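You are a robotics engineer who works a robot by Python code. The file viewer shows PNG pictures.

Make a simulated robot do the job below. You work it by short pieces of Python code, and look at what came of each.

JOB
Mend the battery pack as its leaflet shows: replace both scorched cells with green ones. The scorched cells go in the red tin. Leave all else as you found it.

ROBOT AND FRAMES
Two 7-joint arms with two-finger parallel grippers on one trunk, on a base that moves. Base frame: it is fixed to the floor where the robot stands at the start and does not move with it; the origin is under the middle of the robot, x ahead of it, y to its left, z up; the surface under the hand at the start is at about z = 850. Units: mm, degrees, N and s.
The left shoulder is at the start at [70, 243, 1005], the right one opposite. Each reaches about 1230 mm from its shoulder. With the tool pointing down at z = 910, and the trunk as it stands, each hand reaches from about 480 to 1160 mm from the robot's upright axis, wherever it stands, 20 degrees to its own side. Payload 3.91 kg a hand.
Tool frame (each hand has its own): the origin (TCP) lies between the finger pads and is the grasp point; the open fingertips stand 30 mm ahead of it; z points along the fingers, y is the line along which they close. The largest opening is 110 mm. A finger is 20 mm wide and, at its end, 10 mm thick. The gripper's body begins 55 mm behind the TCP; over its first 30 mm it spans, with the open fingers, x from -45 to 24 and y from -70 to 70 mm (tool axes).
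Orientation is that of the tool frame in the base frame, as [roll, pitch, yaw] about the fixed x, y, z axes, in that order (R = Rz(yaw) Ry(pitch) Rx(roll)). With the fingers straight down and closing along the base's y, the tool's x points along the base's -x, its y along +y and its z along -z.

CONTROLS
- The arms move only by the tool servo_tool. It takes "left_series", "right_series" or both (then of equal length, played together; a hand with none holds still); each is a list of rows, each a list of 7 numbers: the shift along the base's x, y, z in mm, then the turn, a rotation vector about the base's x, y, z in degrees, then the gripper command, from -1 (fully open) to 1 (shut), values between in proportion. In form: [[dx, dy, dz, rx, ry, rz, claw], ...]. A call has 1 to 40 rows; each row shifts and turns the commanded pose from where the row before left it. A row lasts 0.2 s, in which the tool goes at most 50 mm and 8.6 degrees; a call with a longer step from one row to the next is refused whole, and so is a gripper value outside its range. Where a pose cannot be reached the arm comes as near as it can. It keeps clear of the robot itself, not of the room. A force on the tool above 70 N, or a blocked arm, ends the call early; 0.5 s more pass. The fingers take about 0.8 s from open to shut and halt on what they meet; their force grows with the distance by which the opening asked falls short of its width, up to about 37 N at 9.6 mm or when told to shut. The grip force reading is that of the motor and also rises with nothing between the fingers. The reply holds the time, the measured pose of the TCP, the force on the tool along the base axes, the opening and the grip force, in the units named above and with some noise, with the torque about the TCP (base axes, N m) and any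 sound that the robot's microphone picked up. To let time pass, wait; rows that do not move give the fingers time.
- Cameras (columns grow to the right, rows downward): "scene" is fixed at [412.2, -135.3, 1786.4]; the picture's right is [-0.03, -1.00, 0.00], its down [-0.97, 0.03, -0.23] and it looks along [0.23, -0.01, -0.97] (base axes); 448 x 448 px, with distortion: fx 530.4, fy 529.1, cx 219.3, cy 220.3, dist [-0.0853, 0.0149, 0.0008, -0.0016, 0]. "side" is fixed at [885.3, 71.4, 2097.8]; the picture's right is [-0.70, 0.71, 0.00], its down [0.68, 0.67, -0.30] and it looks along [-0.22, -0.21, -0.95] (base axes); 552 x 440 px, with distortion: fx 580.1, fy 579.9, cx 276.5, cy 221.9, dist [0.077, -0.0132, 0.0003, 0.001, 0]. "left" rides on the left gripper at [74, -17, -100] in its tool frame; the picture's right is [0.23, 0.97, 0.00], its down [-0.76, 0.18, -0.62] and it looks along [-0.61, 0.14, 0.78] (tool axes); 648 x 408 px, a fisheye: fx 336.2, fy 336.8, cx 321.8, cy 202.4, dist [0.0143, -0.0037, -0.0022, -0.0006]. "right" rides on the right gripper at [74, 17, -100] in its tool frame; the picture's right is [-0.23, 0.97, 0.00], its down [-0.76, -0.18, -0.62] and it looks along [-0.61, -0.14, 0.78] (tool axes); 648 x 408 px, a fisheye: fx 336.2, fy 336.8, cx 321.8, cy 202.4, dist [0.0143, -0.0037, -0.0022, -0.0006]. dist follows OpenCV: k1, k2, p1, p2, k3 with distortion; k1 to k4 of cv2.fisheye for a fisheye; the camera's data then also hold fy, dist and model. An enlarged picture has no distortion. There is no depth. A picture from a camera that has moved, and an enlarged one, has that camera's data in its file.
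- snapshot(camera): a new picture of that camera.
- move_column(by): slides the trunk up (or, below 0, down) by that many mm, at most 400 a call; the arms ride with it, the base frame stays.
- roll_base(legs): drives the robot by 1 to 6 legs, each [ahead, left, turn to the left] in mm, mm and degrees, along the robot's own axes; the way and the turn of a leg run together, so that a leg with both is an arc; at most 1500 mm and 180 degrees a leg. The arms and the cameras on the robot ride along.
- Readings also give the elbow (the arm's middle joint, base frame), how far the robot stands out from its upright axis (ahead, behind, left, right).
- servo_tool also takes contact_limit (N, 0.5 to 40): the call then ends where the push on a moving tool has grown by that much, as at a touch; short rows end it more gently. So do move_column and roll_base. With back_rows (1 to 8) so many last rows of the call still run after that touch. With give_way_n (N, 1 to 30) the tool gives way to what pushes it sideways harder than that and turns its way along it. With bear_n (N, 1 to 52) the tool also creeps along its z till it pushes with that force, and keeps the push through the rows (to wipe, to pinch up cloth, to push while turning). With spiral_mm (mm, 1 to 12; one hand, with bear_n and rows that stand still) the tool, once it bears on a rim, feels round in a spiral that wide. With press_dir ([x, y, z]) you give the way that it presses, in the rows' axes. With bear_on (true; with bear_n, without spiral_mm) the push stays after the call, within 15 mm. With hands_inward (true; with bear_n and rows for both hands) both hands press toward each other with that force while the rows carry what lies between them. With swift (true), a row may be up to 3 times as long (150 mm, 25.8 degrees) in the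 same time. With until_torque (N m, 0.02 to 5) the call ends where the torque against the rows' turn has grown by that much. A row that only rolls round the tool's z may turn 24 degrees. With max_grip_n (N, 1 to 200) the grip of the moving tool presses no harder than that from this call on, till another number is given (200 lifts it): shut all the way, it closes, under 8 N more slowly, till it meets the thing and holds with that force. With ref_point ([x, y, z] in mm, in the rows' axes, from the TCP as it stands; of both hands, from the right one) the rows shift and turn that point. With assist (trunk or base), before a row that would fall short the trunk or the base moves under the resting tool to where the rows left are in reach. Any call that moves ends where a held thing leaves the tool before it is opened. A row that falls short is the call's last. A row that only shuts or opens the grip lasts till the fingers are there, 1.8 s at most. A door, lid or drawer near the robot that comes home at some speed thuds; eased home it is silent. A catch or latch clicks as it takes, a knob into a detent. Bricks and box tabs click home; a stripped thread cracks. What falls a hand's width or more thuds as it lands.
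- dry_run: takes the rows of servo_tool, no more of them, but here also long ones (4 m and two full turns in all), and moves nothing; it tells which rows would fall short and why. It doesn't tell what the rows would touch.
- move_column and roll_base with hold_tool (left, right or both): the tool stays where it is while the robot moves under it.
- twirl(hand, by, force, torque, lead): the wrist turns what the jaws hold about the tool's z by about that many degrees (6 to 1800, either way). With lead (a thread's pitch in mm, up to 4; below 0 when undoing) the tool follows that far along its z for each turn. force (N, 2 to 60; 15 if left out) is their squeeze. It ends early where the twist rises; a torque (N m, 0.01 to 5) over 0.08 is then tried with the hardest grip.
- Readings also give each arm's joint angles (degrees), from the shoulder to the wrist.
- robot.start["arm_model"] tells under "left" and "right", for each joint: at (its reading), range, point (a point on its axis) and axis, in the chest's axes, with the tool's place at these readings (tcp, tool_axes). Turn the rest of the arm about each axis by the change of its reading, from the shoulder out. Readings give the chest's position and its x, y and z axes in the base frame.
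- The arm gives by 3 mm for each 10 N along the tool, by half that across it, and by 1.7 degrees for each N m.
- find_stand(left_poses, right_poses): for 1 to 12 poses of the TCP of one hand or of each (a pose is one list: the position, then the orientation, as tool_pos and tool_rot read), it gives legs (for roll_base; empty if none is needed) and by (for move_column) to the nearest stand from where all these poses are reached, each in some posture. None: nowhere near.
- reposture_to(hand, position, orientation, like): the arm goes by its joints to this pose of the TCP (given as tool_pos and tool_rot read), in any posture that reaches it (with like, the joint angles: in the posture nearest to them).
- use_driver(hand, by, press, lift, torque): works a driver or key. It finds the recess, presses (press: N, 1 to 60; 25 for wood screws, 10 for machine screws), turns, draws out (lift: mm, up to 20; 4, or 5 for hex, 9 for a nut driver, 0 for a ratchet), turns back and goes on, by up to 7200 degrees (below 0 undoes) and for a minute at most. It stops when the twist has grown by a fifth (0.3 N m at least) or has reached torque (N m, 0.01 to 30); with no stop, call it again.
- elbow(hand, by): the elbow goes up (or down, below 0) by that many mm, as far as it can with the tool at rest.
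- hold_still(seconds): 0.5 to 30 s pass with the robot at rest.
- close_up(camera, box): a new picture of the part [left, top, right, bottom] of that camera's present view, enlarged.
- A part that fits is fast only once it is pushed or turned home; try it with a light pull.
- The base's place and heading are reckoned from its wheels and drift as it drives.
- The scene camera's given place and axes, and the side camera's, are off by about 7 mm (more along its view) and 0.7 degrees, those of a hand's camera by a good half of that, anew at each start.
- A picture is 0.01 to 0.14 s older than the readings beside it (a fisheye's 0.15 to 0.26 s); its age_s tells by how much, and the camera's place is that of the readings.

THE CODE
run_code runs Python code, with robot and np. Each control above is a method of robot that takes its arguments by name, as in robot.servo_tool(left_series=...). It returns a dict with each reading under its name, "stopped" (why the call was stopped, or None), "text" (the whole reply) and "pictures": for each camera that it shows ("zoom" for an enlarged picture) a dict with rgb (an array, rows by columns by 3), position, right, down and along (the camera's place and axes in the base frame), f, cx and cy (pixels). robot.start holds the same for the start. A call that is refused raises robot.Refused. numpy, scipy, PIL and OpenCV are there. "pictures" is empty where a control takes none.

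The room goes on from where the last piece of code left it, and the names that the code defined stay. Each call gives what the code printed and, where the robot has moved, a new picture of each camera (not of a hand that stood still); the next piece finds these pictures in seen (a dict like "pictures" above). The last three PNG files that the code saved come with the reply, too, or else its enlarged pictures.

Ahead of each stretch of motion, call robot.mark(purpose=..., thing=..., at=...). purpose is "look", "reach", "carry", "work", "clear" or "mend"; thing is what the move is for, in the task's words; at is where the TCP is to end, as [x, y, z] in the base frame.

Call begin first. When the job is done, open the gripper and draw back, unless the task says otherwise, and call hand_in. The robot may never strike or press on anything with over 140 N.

Request:
begin()

```text
The code runs in /workdir/runs/start0.
time: 0.0
left_tool_pos: [677.2, 156.0, 1131.3]
left_tool_rot: [179.9, 0.0, 179.9]
left_force: [0.0, 1.1, 0.3]
left_ft_torque: [-0.02, 0.0, 0.01]
left_width: 109.5
left_grasp_force: 0.1
left_joint angles: [101.1, 40.8, -67.6, 106.5, -72.5, 115.2, -108.7]
left_elbow: [492.1, 570.7, 1101.8]
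right_tool_pos: [536.7, -470.3, 1139.8]
right_tool_rot: [-180.0, -0.1, 180.0]
right_force: [-0.6, 0.5, 0.1]
right_ft_torque: [0.01, 0.0, 0.02]
right_width: 110.0
right_grasp_force: 0.1
right_joint angles: [130.4, 77.1, -95.0, 117.3, -64.9, 115.5, -134.4]
right_elbow: [192.7, -763.0, 1106.1]
trunk travel left (down, up): [-450.0, 490.0]
robot x, y, heading: [0.6, 1.8, -0.1]
stands out: [735.0, 270.0, 660.0, 848.0]
chest position: [8.5, -3.4, 1003.5]
chest axes: [[1.0, 0.0, -0.0078], [0.0, 1.0, 0.002], [0.0078, -0.002, 1.0]]
at 0 s; pictures: scene, right, left, side
```

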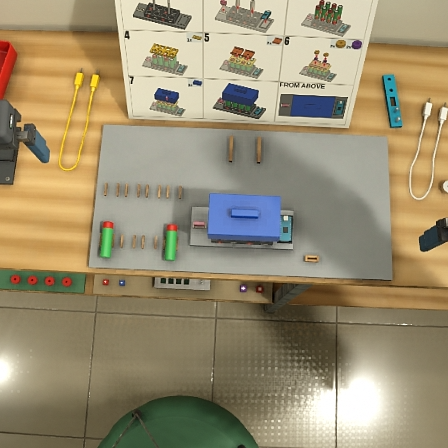

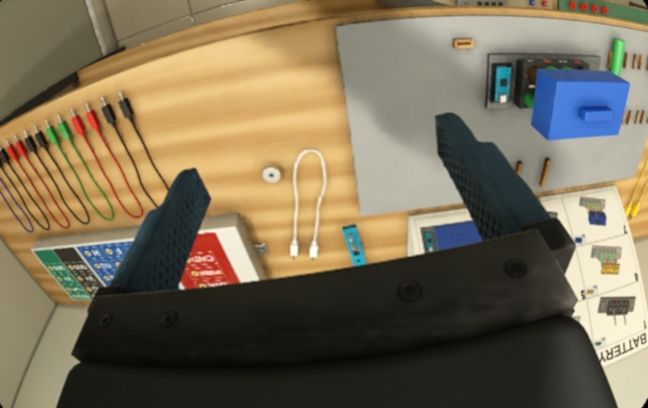

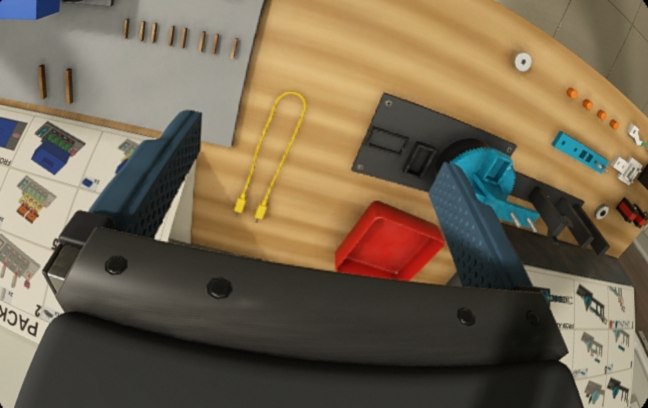

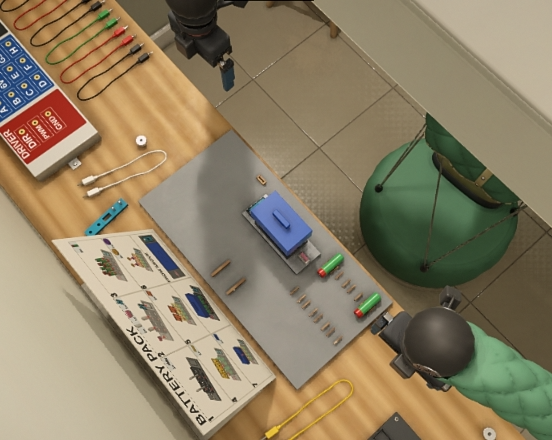

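```python
from PIL import Image
import cv2
print(robot.start.keys())
def save(p,name,scale=1):
    im=Image.fromarray(p['rgb'])
    if scale!=1: im=im.resize((int(im.width*scale),int(im.height*scale)),Image.LANCZOS)
    im.save(name)
r=robot.close_up(camera='scene',box=[110,0,380,135])
print(r['text']); print({k:v for k,v in r['pictures']['zoom'].items() if k!='rgb'}, r['pictures']['zoom']['rgb'].shape)
save(r['pictures']['zoom'],'a.png')
r=robot.close_up(camera='side',box=[45,225,285,440])
save(r['pictures']['zoom'],'b.png')
r=robot.close_up(camera='scene',box=[180,170,330,280])
save(r['pictures']['zoom'],'c.png')
```

```text
dict_keys(['stopped', 'text', 'time', 'left_tool_pos', 'left_tool_rot', 'left_force', 'left_ft_torque', 'left_width', 'left_grasp_force', 'left_joint angles', 'left_elbow', 'right_tool_pos', 'right_tool_rot', 'right_force', 'right_ft_torque', 'right_width', 'right_grasp_force', 'right_joint angles', 'right_elbow', 'trunk travel left (down, up)', 'robot x, y, heading', 'stands out', 'chest position', 'chest axes', 'pictures', 'arm_model'])
1.62 times; it has an f, cx and cy of its own
{'position': array([ 412.2, -135.3, 1786.4]), 'right': array([-0.0305, -0.9995,  0.    ]), 'down': array([-0.9725,  0.0297, -0.231 ]), 'along': array([ 0.2309, -0.007 , -0.9729]), 'f': 860.7, 'cx': 180.3, 'cy': 386.4, 'age_s': 0.021} (448, 448, 3)
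at 0 s; pictures: a.png, b.png, c.png
```

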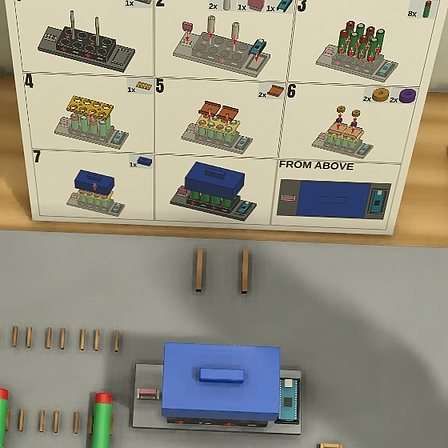

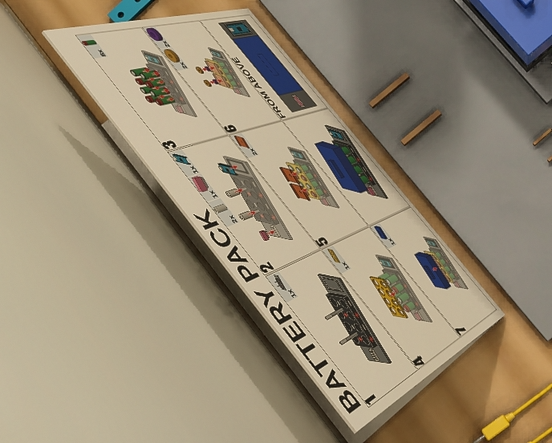

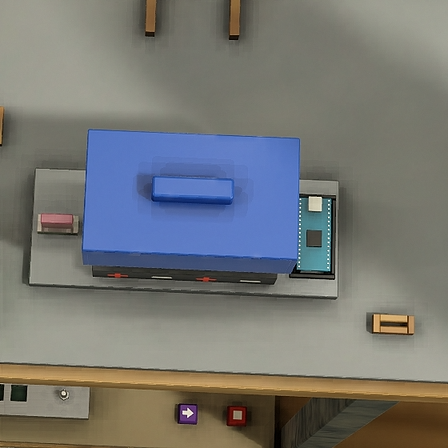

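```python
def zoom(cam,box,name=None,scale=1):
    r=robot.close_up(camera=cam,box=box)
    p=r['pictures']['zoom']
    if name: save(p,name,scale)
    return p
def montage(ps,name,cols=3,scale=1):
    ims=[p['rgb'] if isinstance(p,dict) else p for p in ps]
    h=max(i.shape[0] for i in ims); w=max(i.shape[1] for i in ims)
    rows=(len(ims)+cols-1)//cols
    M=np.zeros((rows*h,cols*w,3),np.uint8)
    for k,i in enumerate(ims):
        M[(k//cols)*h:(k//cols)*h+i.shape[0],(k%cols)*w:(k%cols)*w+i.shape[1]]=i
    im=Image.fromarray(M)
    if scale!=1: im=im.resize((int(im.width*scale),int(im.height*scale)),Image.LANCZOS)
    im.save(name)
ps=[zoom('scene',b) for b in [[125,0,200,50],[200,0,280,50],[280,0,360,50]]]
montage(ps,'a.png',3)
ps=[zoom('scene',b) for b in [[125,22,205,82],[200,22,280,82],[280,25,360,85]]]
montage(ps,'b.png',3)
ps=[zoom('scene',b) for b in [[125,66,205,126],[200,66,280,126],[275,70,355,130]]]
montage(ps,'c.png',3)
```

```text
at 0 s; pictures: a.png, b.png, c.png
```

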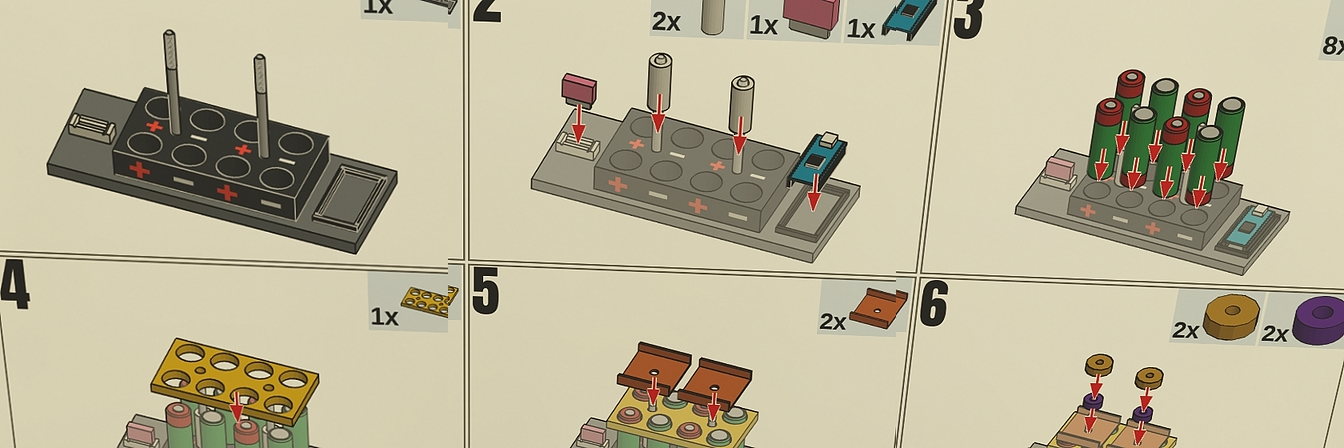

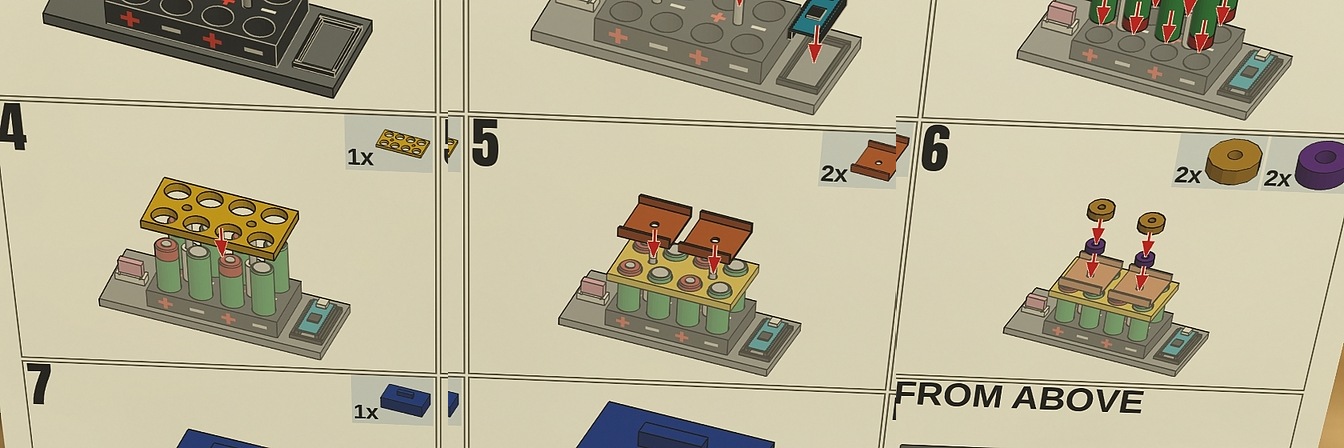

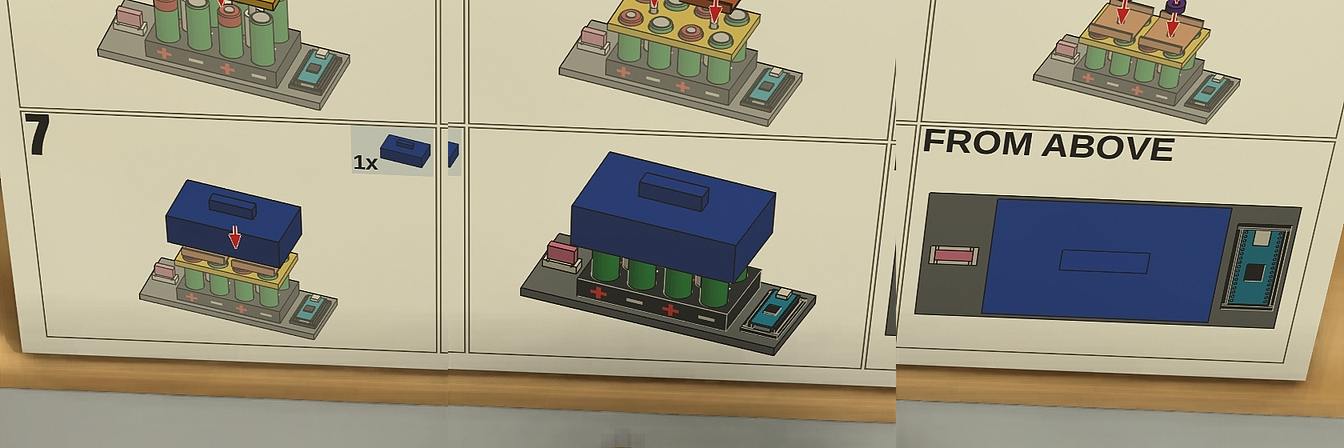

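```python
ps=[zoom('scene',b) for b in [[90,170,190,270],[185,180,300,265],[200,120,280,180]]]
montage(ps,'a.png',3)
ps=[zoom('side',b) for b in [[235,165,335,275],[280,245,390,350]]]
montage(ps,'b.png',2,1.3)
ps=[zoom('right',b) for b in [[470,30,648,150],[490,45,570,120]]]
montage(ps,'c.png',2,1.2)
```

```text
at 0 s; pictures: a.png, b.png, c.png
```

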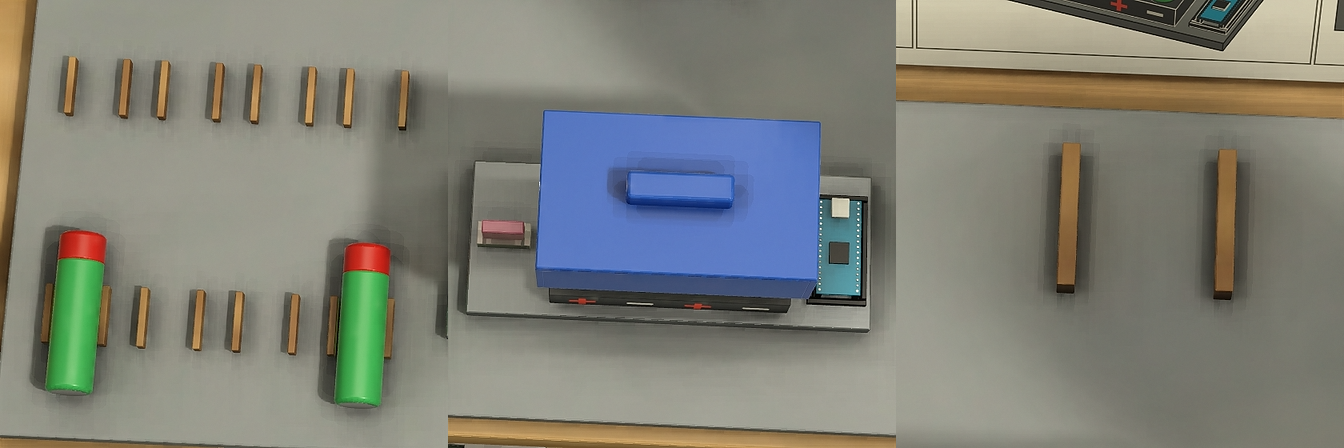

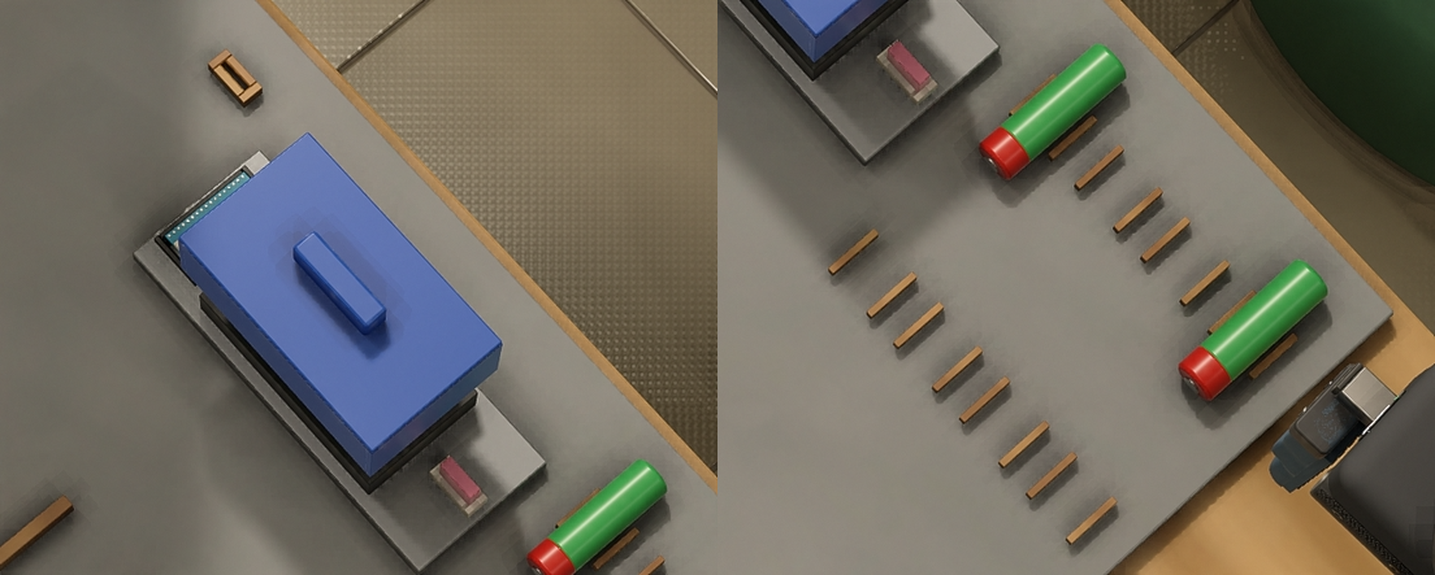

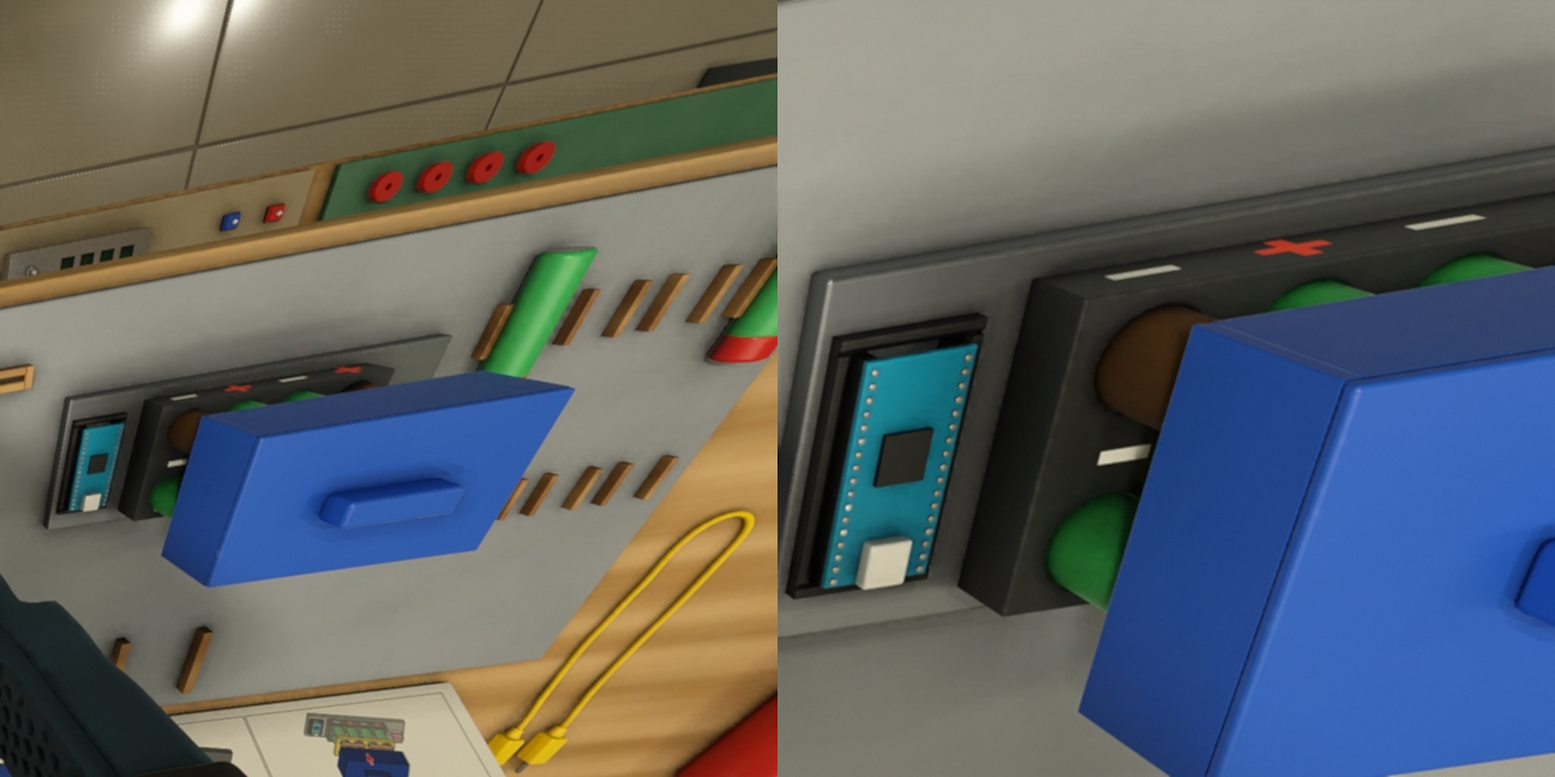

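```python
for c,p in robot.start['pictures'].items():
    print(c,{k:v for k,v in p.items() if k!='rgb'})
print(robot.start['arm_model'])
ps=[zoom('right',[560,50,620,90]), zoom('left',[320,185,460,295])]
montage(ps,'a.png',2)
ps=[zoom('scene',[0,20,110,200]), zoom('side',[350,320,552,440])]
montage(ps,'b.png',2,1.3)
```

```text
scene {'position': array([ 412.2, -135.3, 1786.4]), 'right': array([-0.0305, -0.9995,  0.    ]), 'down': array([-0.9725,  0.0297, -0.231 ]), 'along': array([ 0.2309, -0.007 , -0.9729]), 'f': 530.4, 'cx': 219.3, 'cy': 220.3, 'fy': 529.1, 'dist': array([-0.0853,  0.0149,  0.0008, -0.0016,  0.    ]), 'model': 'radial', 'age_s': 0.021}
right {'position': array([ 461.3, -451.5, 1238.9]), 'right': array([ 0.2268,  0.9739, -0.0011]), 'down': array([ 0.7632, -0.1771,  0.6213]), 'along': array([ 0.605 , -0.1417, -0.7835]), 'f': 336.2, 'cx': 321.8, 'cy': 202.4, 'fy': 336.8, 'dist': array([ 0.0143, -0.0037, -0.0022, -0.0006]), 'model': 'fisheye', 'age_s': 0.24}
left {'position': array([ 605.3,  137.2, 1232.9]), 'right': array([-0.2265,  0.974 ,  0.0017]), 'down': array([0.7622, 0.1762, 0.6229]), 'along': array([ 0.6064,  0.1423, -0.7823]), 'f': 336.2, 'cx': 321.8, 'cy': 202.4, 'fy': 336.8, 'dist': array([ 0.0143, -0.0037, -0.0022, -0.0006]), 'model': 'fisheye', 'age_s': 0.225}
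side {'position': array([ 885.3,   71.4, 2097.8]), 'right': array([-0.7041,  0.7101,  0.    ]), 'down': array([ 0.6765,  0.6707, -0.3042]), 'along': array([-0.216 , -0.2142, -0.9526]), 'f': 580.1, 'cx': 276.5, 'cy': 221.9, 'fy': 579.9, 'dist': array([ 0.077 , -0.0132,  0.0003,  0.001 ,  0.    ]), 'model': 'radial', 'age_s': 0.019}
{'left': {'at': [101.05, 40.76, -67.6, 106.47, -72.46, 115.2, -108.71], 'range': [[-66.0, 170.0], [-23.0, 147.0], [-147.0, 147.0], [2.0, 144.0], [-164.0, 164.0], [-115.0, 115.0], [-172.0, 172.0]], 'point': [[62.1, 157.9, 0.9], [62.1, 244.5, 0.7], [182.6, 350.5, 25.0], [482.7, 571.8, 100.1], [559.9, 451.0, 179.7], [656.3, 160.5, 326.5], [657.1, 160.4, 271.5]], 'axis': [[0.0, -1.0, 0.002], [-0.1994, 0.002, 0.9799], [-0.7422, -0.6532, -0.1497], [0.4282, -0.2904, -0.8557], [-0.2839, 0.8558, -0.4325], [0.9471, 0.3208, 0.0129], [-0.0146, 0.0029, 0.9999]], 'slides': [False, False, False, False, False, False, False], 'tcp': [659.0, 160.0, 136.6], 'tool_axes': [[-0.9999, 0.0, -0.0146], [0.0, 1.0, -0.0029], [0.0146, -0.0029, -0.9999]]}, 'right': {'at': [130.4, 77.07, -94.98, 117.3, -64.92, 115.5, -134.43], 'range': [[-66.0, 170.0], [-23.0, 147.0], [-147.0, 147.0], [2.0, 144.0], [-164.0, 164.0], [-115.0, 115.0], [-172.0, 172.0]], 'point': [[62.1, -153.8, 1.5], [62.1, -240.5, 1.7], [89.6, -398.6, 25.8], [183.0, -759.1, 103.0], [302.0, -684.2, 187.5], [514.3, -464.9, 336.1], [515.1, -465.1, 281.1]], 'axis': [[0.0, -1.0, 0.002], [0.6541, -0.0015, -0.7564], [0.1692, -0.9744, 0.1483], [-0.5877, 0.021, 0.8088], [0.6255, 0.646, 0.4376], [-0.714, 0.7, -0.013], [0.0147, -0.0035, -0.9999]], 'slides': [False, False, False, False, False, False, False], 'tcp': [517.1, -465.6, 146.1], 'tool_axes': [[-0.9999, 0.0001, -0.0147], [0.0001, 1.0, -0.0035], [0.0147, -0.0035, -0.9999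]]}}
at 0 s; pictures: a.png, b.png
```

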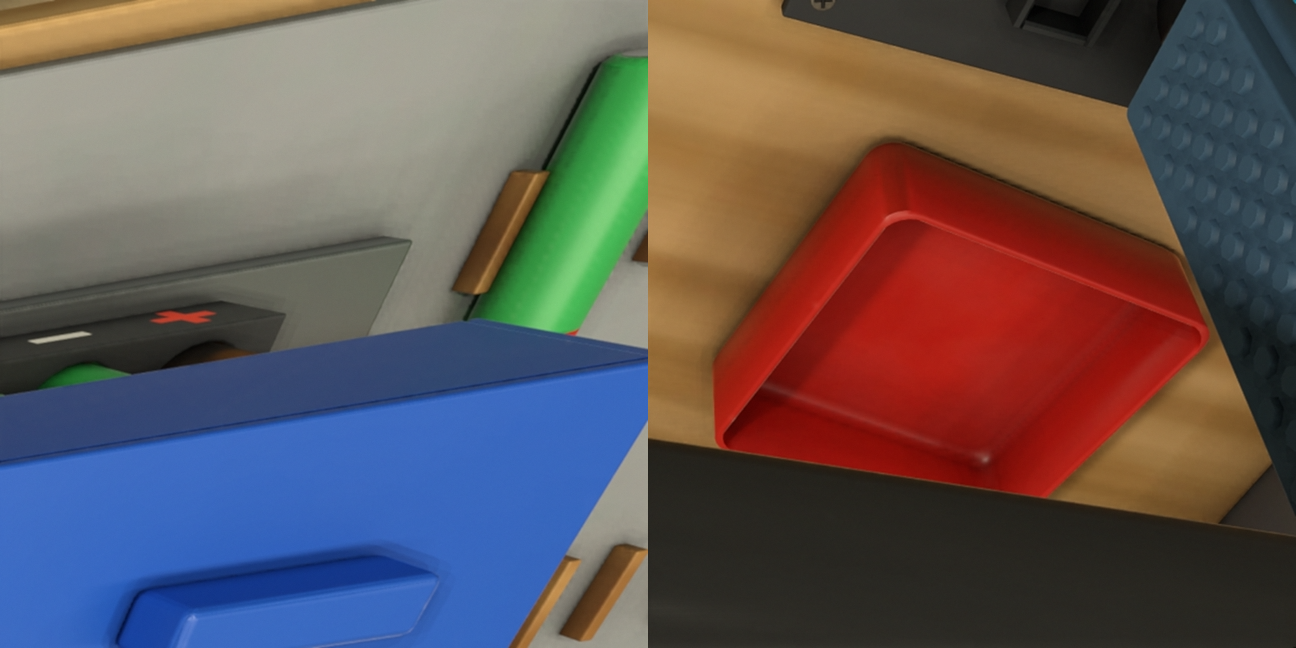

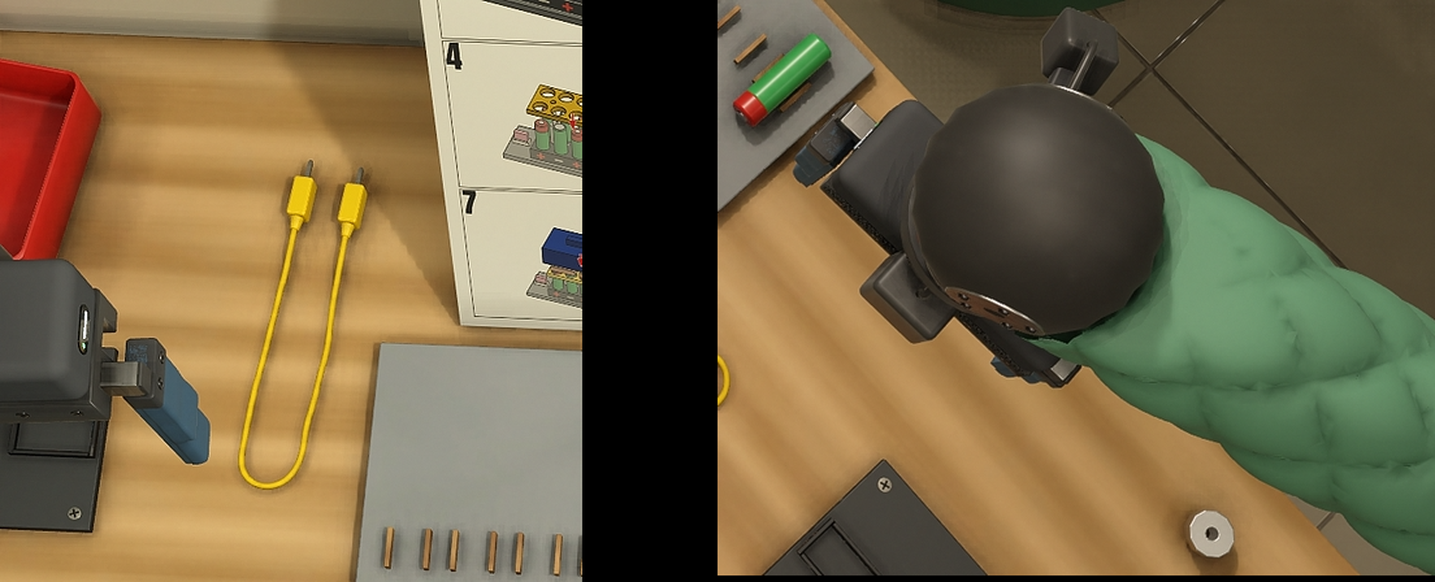

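```python
from scipy.spatial.transform import Rotation as Rot
from scipy.optimize import least_squares
np.set_printoptions(precision=2,suppress=True,linewidth=160)
def camR(p):
    R=np.array([p['right'],p['down'],p['along']],float).T
    u,s,vt=np.linalg.svd(R); return u@vt
def pix2cam(p,uv):
    uv=np.atleast_2d(np.array(uv,float))
    K=np.array([[p['f'],0,p['cx']],[0,p.get('fy',p['f']),p['cy']],[0,0,1]])
    m=p.get('model')
    if m=='fisheye':
        xd=(uv[:,0]-K[0,2])/K[0,0]; yd=(uv[:,1]-K[1,2])/K[1,1]
        td=np.hypot(xd,yd); t=td.copy(); k=p['dist']
        for _ in range(20):
            t=td/(1+k[0]*t**2+k[1]*t**4+k[2]*t**6+k[3]*t**8)
        s=np.sin(t)/np.maximum(td,1e-9)
        d=np.c_[xd*s,yd*s,np.cos(t)]
    elif m=='radial':
        n=cv2.undistortPoints(uv.reshape(-1,1,2),K,np.array(p['dist'])).reshape(-1,2)
        d=np.c_[n,np.ones(len(n))]
    else:
        d=np.c_[(uv[:,0]-K[0,2])/K[0,0],(uv[:,1]-K[1,2])/K[1,1],np.ones(len(uv))]
    return d/np.linalg.norm(d,axis=1,keepdims=True)
def cam2pix(p,X):
    X=np.atleast_2d(X); m=p.get('model'); fy=p.get('fy',p['f'])
    if m=='fisheye':
        r=np.hypot(X[:,0],X[:,1]); t=np.arctan2(r,X[:,2]); k=p['dist']
        td=t*(1+k[0]*t**2+k[1]*t**4+k[2]*t**6+k[3]*t**8)
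        x=X[:,0]/np.maximum(r,1e-9)*td; y=X[:,1]/np.maximum(r,1e-9)*td
    else:
        x=X[:,0]/X[:,2]; y=X[:,1]/X[:,2]
        if m=='radial':
            k1,k2,p1,p2,k3=p['dist']; r2=x*x+y*y; c=1+k1*r2+k2*r2**2+k3*r2**3
            x,y=x*c+2*p1*x*y+p2*(r2+2*x*x), y*c+p1*(r2+2*y*y)+2*p2*x*y
    return np.c_[p['f']*x+p['cx'],fy*y+p['cy']]
CORR={c:np.zeros(6) for c in ['scene','side','left','right']}  # shift (cam axes) and rotvec deg (cam axes)
def pose(p,corr=None):
    R=camR(p); c=(corr or CORR)[p['cam']]
    return np.array(p['position'],float)+R@c[:3], R@Rot.from_rotvec(np.radians(c[3:])).as_matrix()
def ray(p,uv,corr=None):
    o,R=pose(p,corr); return o,(R@pix2cam(p,uv).T).T
def proj(p,X,corr=None):
    o,R=pose(p,corr); return cam2pix(p,(np.atleast_2d(X)-o)@R)
def onz(p,uv,z):
    o,d=ray(p,uv); t=(z-o[2])/d[:,2]; return np.squeeze(o+d*t[:,None])
def tri(obs):
    A=np.zeros((3,3)); b=np.zeros(3); L=[]
    for p,uv in obs:
        o,d=ray(p,uv); d=d[0]; M=np.eye(3)-np.outer(d,d); A+=M; b+=M@o; L.append((o,M))
    X=np.linalg.solve(A,b); return X,np.array([np.linalg.norm(M@(X-o)) for o,M in L])
def zoom(cam,box,name=None,scale=1):
    r=robot.close_up(camera=cam,box=[int(round(b)) for b in box])
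    p=dict(r['pictures']['zoom']); p['cam']=cam
    if name: save(p,name,scale)
    return p
def snap(cam):
    r=robot.snapshot(camera=cam); p=dict(r['pictures'][cam]); p['cam']=cam; return p
S0={c:dict(p,cam=c) for c,p in robot.start['pictures'].items()}
zs=zoom('scene',[185,170,305,290],'a.png',2)
zd=zoom('side',[232,170,342,280],'b.png',2)
zr=zoom('right',[478,35,638,150],'c.png',1.5)
for z in (zs,zd,zr): print({k:v for k,v in z.items() if k!='rgb'},z['rgb'].shape)
```

```text
{'position': array([ 412.2, -135.3, 1786.4]), 'right': array([-0.03, -1.  ,  0.  ]), 'down': array([-0.97,  0.03, -0.23]), 'along': array([ 0.23, -0.01, -0.97]), 'f': 1967.4, 'cx': 128.0, 'cy': 187.6, 'age_s': 0.021, 'cam': 'scene'} (448, 448, 3)
{'position': array([ 885.3,   71.4, 2097.8]), 'right': array([-0.7 ,  0.71,  0.  ]), 'down': array([ 0.68,  0.67, -0.3 ]), 'along': array([-0.22, -0.21, -0.95]), 'f': 2336.6, 'cx': 233.8, 'cy': 208.8, 'age_s': 0.019, 'cam': 'side'} (443, 552, 3)
{'position': array([ 461.3, -451.5, 1238.9]), 'right': array([ 0.23,  0.97, -0.  ]), 'down': array([ 0.76, -0.18,  0.62]), 'along': array([ 0.6 , -0.14, -0.78]), 'f': 612.0, 'cx': -308.6, 'cy': 628.3, 'age_s': 0.24, 'cam': 'right'} (648, 648, 3)
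at 0 s; pictures: a.png, b.png, c.png
```

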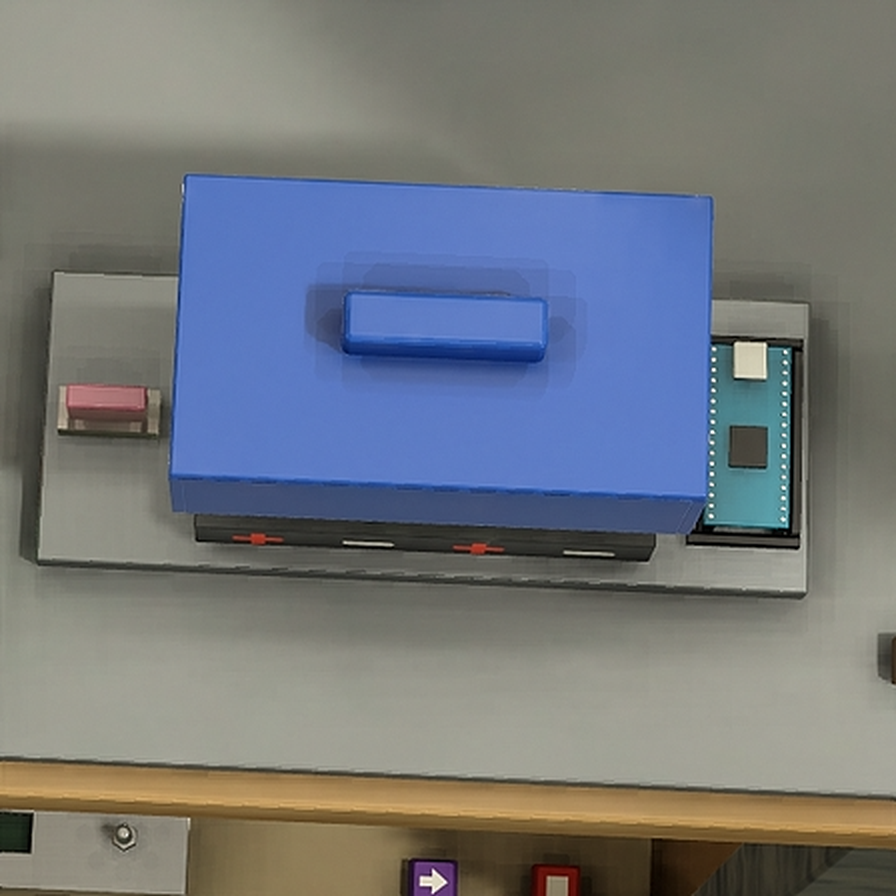

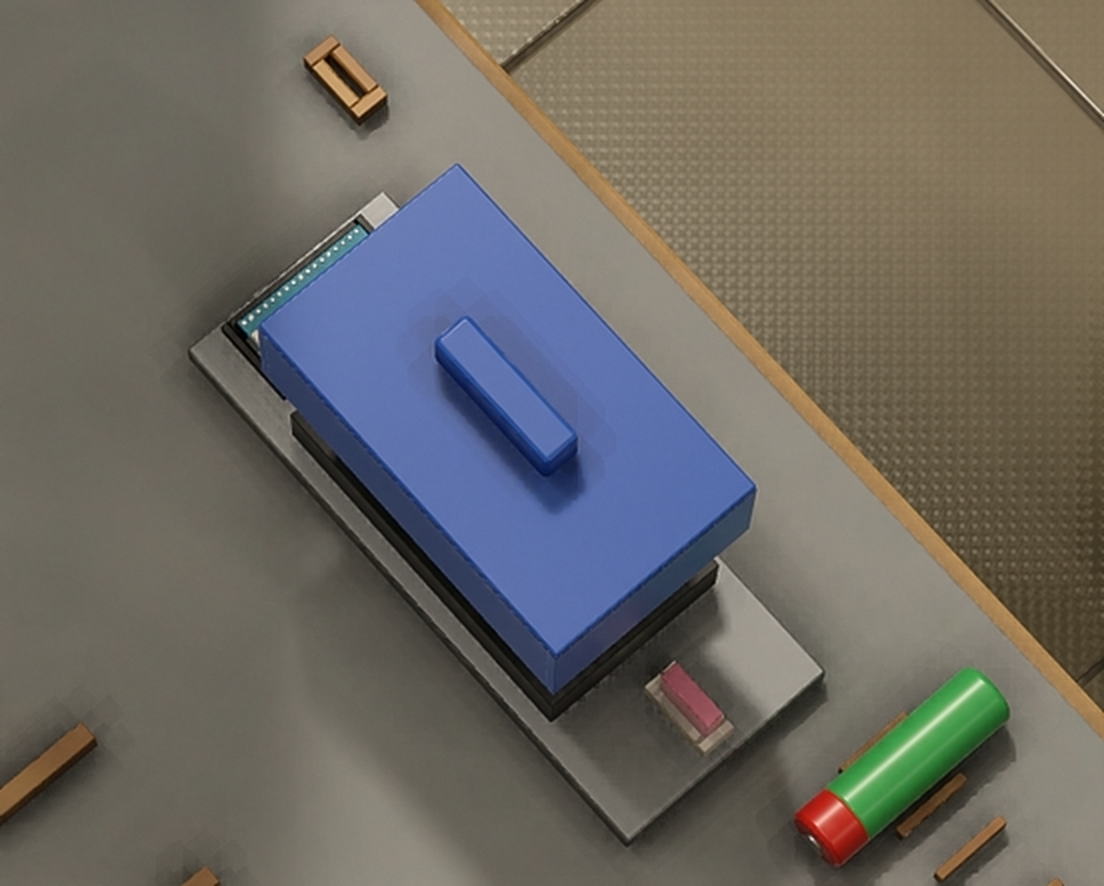

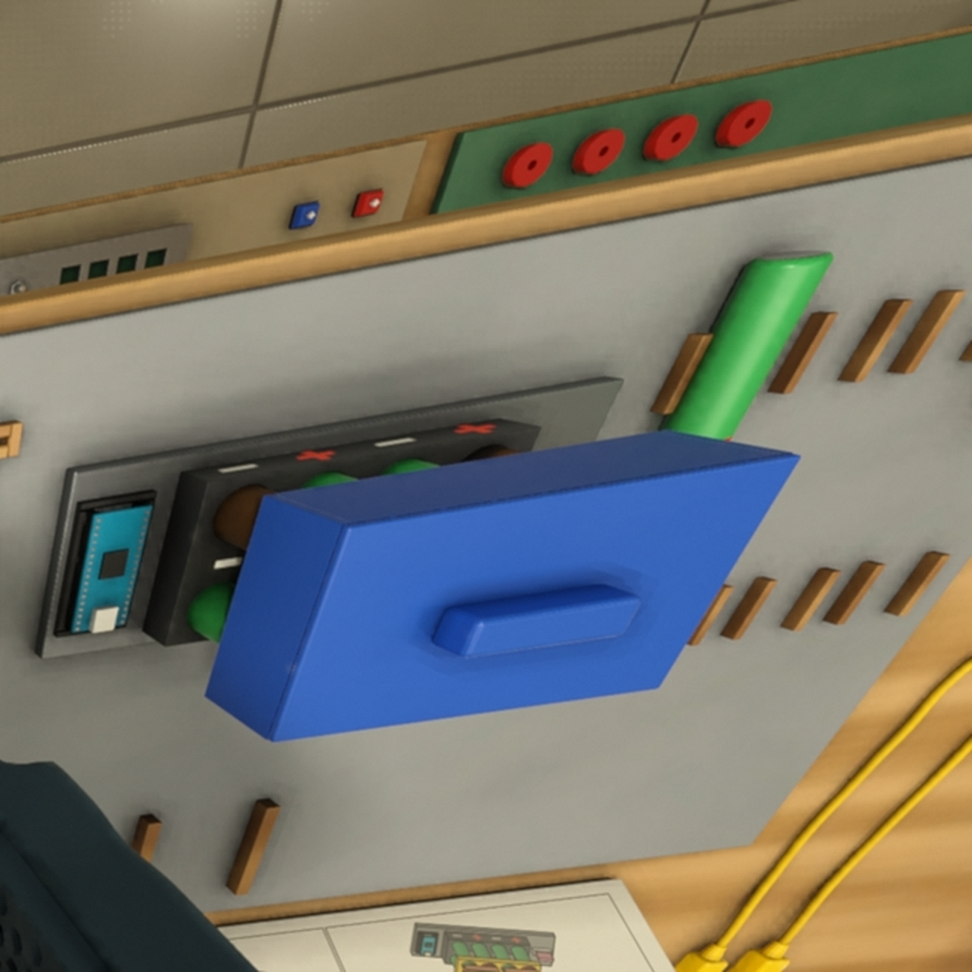

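```python
zs2=zoom('scene',[85,115,275,280],'a.png',2.5)
zd2=zoom('side',[200,235,390,395],'b.png',2)
zl=zoom('left',[0,0,280,160],'c.png',2)
```

```text
at 0 s; pictures: a.png, b.png, c.png
```

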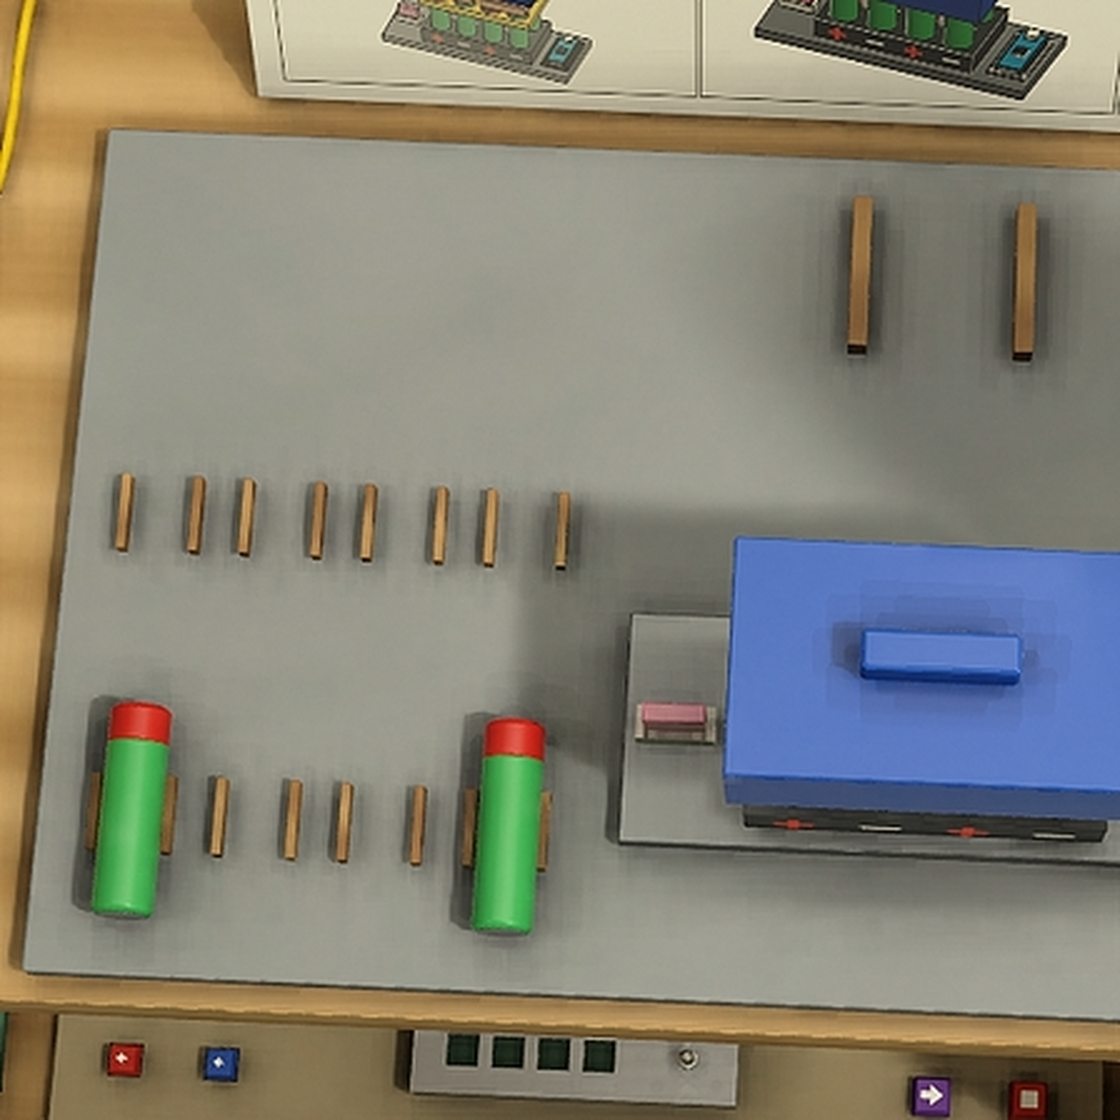

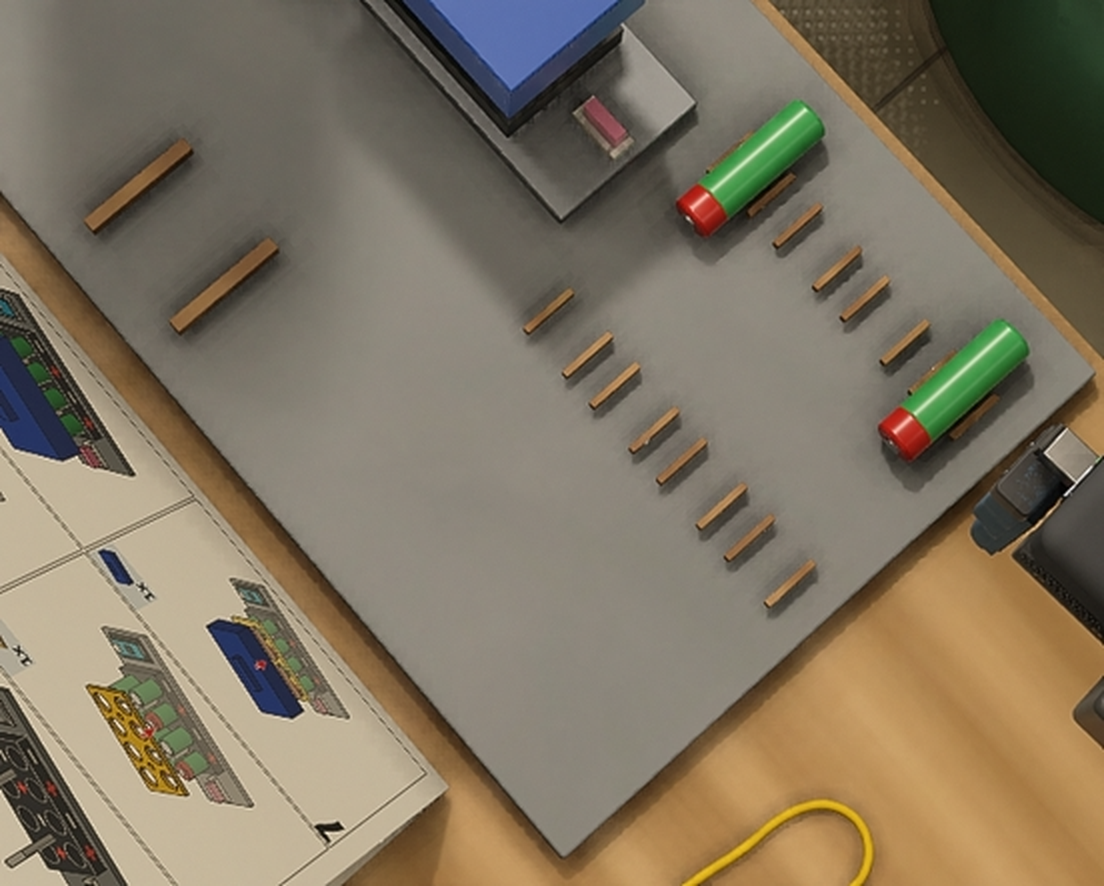

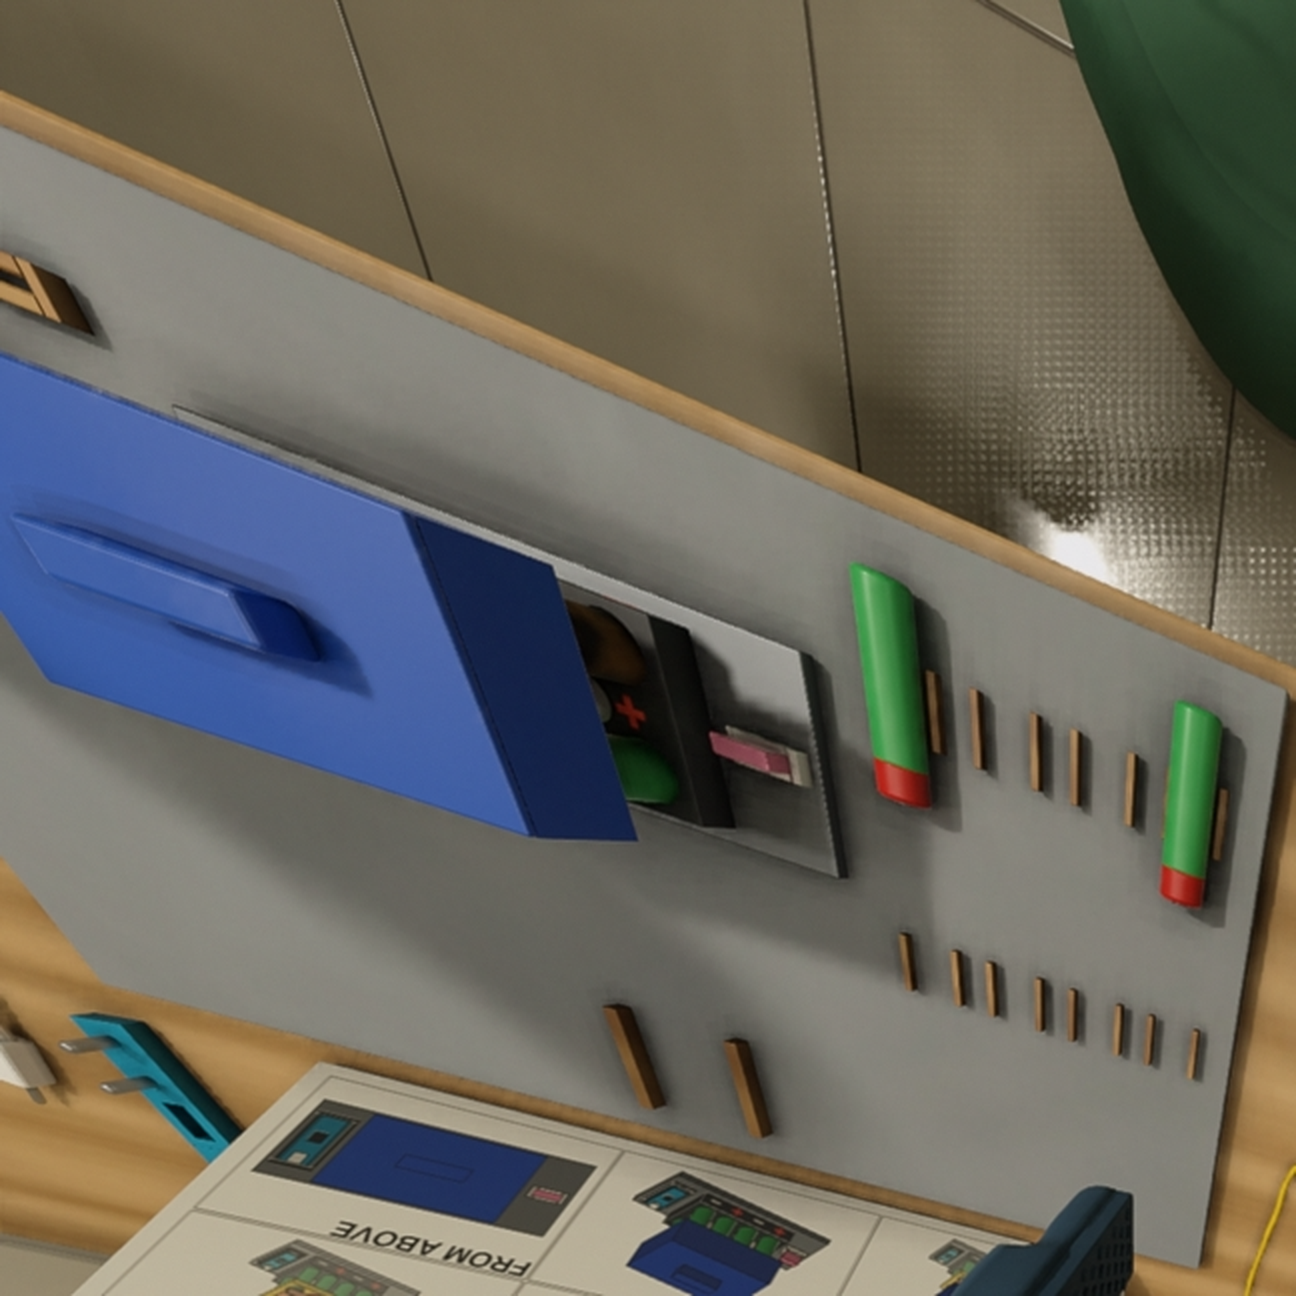

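```python
def U(u,v,s): return ((u+0.5)/s-0.5,(v+0.5)/s-0.5)
OBS={
'cFL':[(zs,U(186,176,2)),(zd,U(556,654,2)),(zr,U(659,687,1.5)),(zl,U(530,836,2))],
'cFR':[(zs,U(713,197,2)),(zd,U(260,327,2)),(zr,U(273,740,1.5)),(zl,U(50,681,2))],
'cNL':[(zs,U(170,474,2)),(zd,U(756,488,2)),(zr,U(799,457,1.5)),(zl,U(407,513,2))],
'cNR':[(zs,U(704,496,2)),(zd,U(457,164,2)),(zr,U(347,526,1.5))],
'cbNL':[(zs,U(172,511,2)),(zd,U(750,527,2)),(zr,U(667,431,1.5)),(zl,U(553,567,2))],
'cbFL':[(zd,U(554,694,2)),(zl,U(637,840,2))],
'bFL':[(zs,U(53,272,2)),(zd,U(627,840,2)),(zl,U(838,876,2))],
'bFR':[(zs,U(809,303,2)),(zd,U(190,351,2)),(zr,U(43,657,1.5))],
'bNL':[(zs,U(38,562,2)),(zd,U(824,674,2)),(zr,U(623,380,1.5)),(zl,U(801,651,2))],
'bNR':[(zs,U(806,593,2)),(zd,U(385,193,2)),(zr,U(74,472,1.5)),(zl,U(173,405,2))],
'mFL':[(zs2,U(111,129,2.5)),(zd2,U(564,856,2)),(zl,U(1199,1267,2)),(zr,U(753,844,1.5))],
'mNL':[(zs2,U(25,970,2.5)),(zd2,U(1094,374,2)),(zl,U(1286,692,2))],
'mFR':[(S0['scene'],(388,137)),(S0['side'],(139,202)),(zl,U(105,982,2)),(S0['right'],(360,215))],
'mNR':[(S0['scene'],(392,279)),(S0['side'],(229,129)),(S0['right'],(336,26))],
'r1n':[(zs2,U(857,346,2.5)),(zd2,U(272,243,2)),(zl,U(733,1042,2)),(zr,U(271,806,1.5))],
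'r1f':[(zs2,U(863,197,2.5)),(zd2,U(175,326,2)),(zl,U(755,1135,2)),(zr,U(242,893,1.5))],
'r2n':[(zs2,U(1022,353,2.5)),(zd2,U(186,143,2)),(zl,U(612,1007,2))],
'r2f':[(zs2,U(1027,205,2.5)),(zd2,U(89,225,2)),(zl,U(646,1106,2))],
}
SIG={'scene':(7,0.7),'side':(7,0.7),'left':(3,0.35),'right':(3,0.35)}
def bundle(OBS,extra=None,verbose=True):
    cams=['scene','side','left','right']; names=list(OBS)
    X0=np.array([tri(OBS[n])[0] for n in names])
    def res(v):
        corr={c:v[6*i:6*i+6] for i,c in enumerate(cams)}; X=v[24:].reshape(-1,3); r=[]
        for c in cams:
            s=SIG[c]; r+=list(corr[c][:3]/(np.array([1,1,1.5])*s[0]*0.7))+list(corr[c][3:]/(s[1]*0.7))
        for n,x in zip(names,X):
            for ob in OBS[n]:
                p,uv=ob[:2]; sg=ob[2] if len(ob)>2 else (1.0 if 'model' not in p else 0.8)
                r+=list((proj(p,x,corr)[0]-uv)/sg)
        if extra: r+=list(extra(dict(zip(names,X))))
        return np.array(r)
    v0=np.r_[np.concatenate([CORR[c] for c in cams]),X0.ravel()]
    s=least_squares(res,v0,loss='soft_l1')
    corr={c:s.x[6*i:6*i+6] for i,c in enumerate(cams)}; P=dict(zip(names,s.x[24:].reshape(-1,3)))
    if verbose:
        for c in cams: print(c,corr[c])
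        for n in names: print(n,P[n],np.array([np.linalg.norm(proj(o[0],P[n],corr)[0]-o[1]) for o in OBS[n]]))
    return corr,P
def extra(P):
    r=[]
    for g in (['mFL','mNL','mFR','mNR'],['bFL','bFR','bNL','bNR'],['cFL','cFR','cNL','cNR']):
        z=np.array([P[n][2] for n in g]); r+=list((z-z.mean())/0.4)
    return r
corr,P=bundle(OBS,extra)
CORR.update(corr)
```

```text
scene [ 1.96 -1.04 -3.46  0.17  0.07 -0.09]
side [-1.71 -0.32  1.64  0.04 -0.19 -0.16]
left [ 0.71 -3.13  1.63 -0.09  0.02  0.04]
right [ 0.36  2.09 -1.55  0.4  -0.33  0.05]
cFL [ 658.3  -130.01  957.44] [0.32 0.12 0.43 0.71]
cFR [ 650.05 -245.49  957.48] [1.01 0.73 0.57 0.41]
cNL [ 591.31 -124.99  957.15] [0.03 0.52 0.46 0.45]
cNR [ 582.75 -240.68  957.24] [1.27 0.63 0.87]
cbNL [ 591.   -124.79  918.87] [0.27 1.63 0.27 0.79]
cbFL [ 658.76 -129.51  919.88] [0.13 0.12]
bFL [662.68 -96.52 863.06] [0.43 0.42 0.28]
bFR [ 649.47 -279.95  863.11] [0.34 0.1  0.44]
bNL [591.49 -91.3  862.94] [1.23 0.91 0.42 0.25]
bNR [ 578.11 -275.13  863.04] [0.43 0.44 0.67 0.24]
mFL [831.82  70.94 854.26] [1.54 0.3  0.39 0.68]
mNL [558.93  90.38 854.08] [0.45 0.24 0.16]
mFR [ 792.7  -471.31  854.01] [0.7  1.57 0.43 0.73]
mNR [ 519.48 -450.97  854.13] [0.52 2.5  0.64]
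r1n [ 748.61 -169.07  862.5 ] [0.34 0.7  0.4  0.26]
r1f [ 797.48 -172.46  864.76] [0.38 0.38 0.54 0.26]
r2n [ 744.54 -221.41  862.74] [0.74 0.88 0.17]
r2f [ 793.65 -224.7   864.67] [0.17 0.36 0.39]
at 0 s; pictures: none, as the robot has not moved
```

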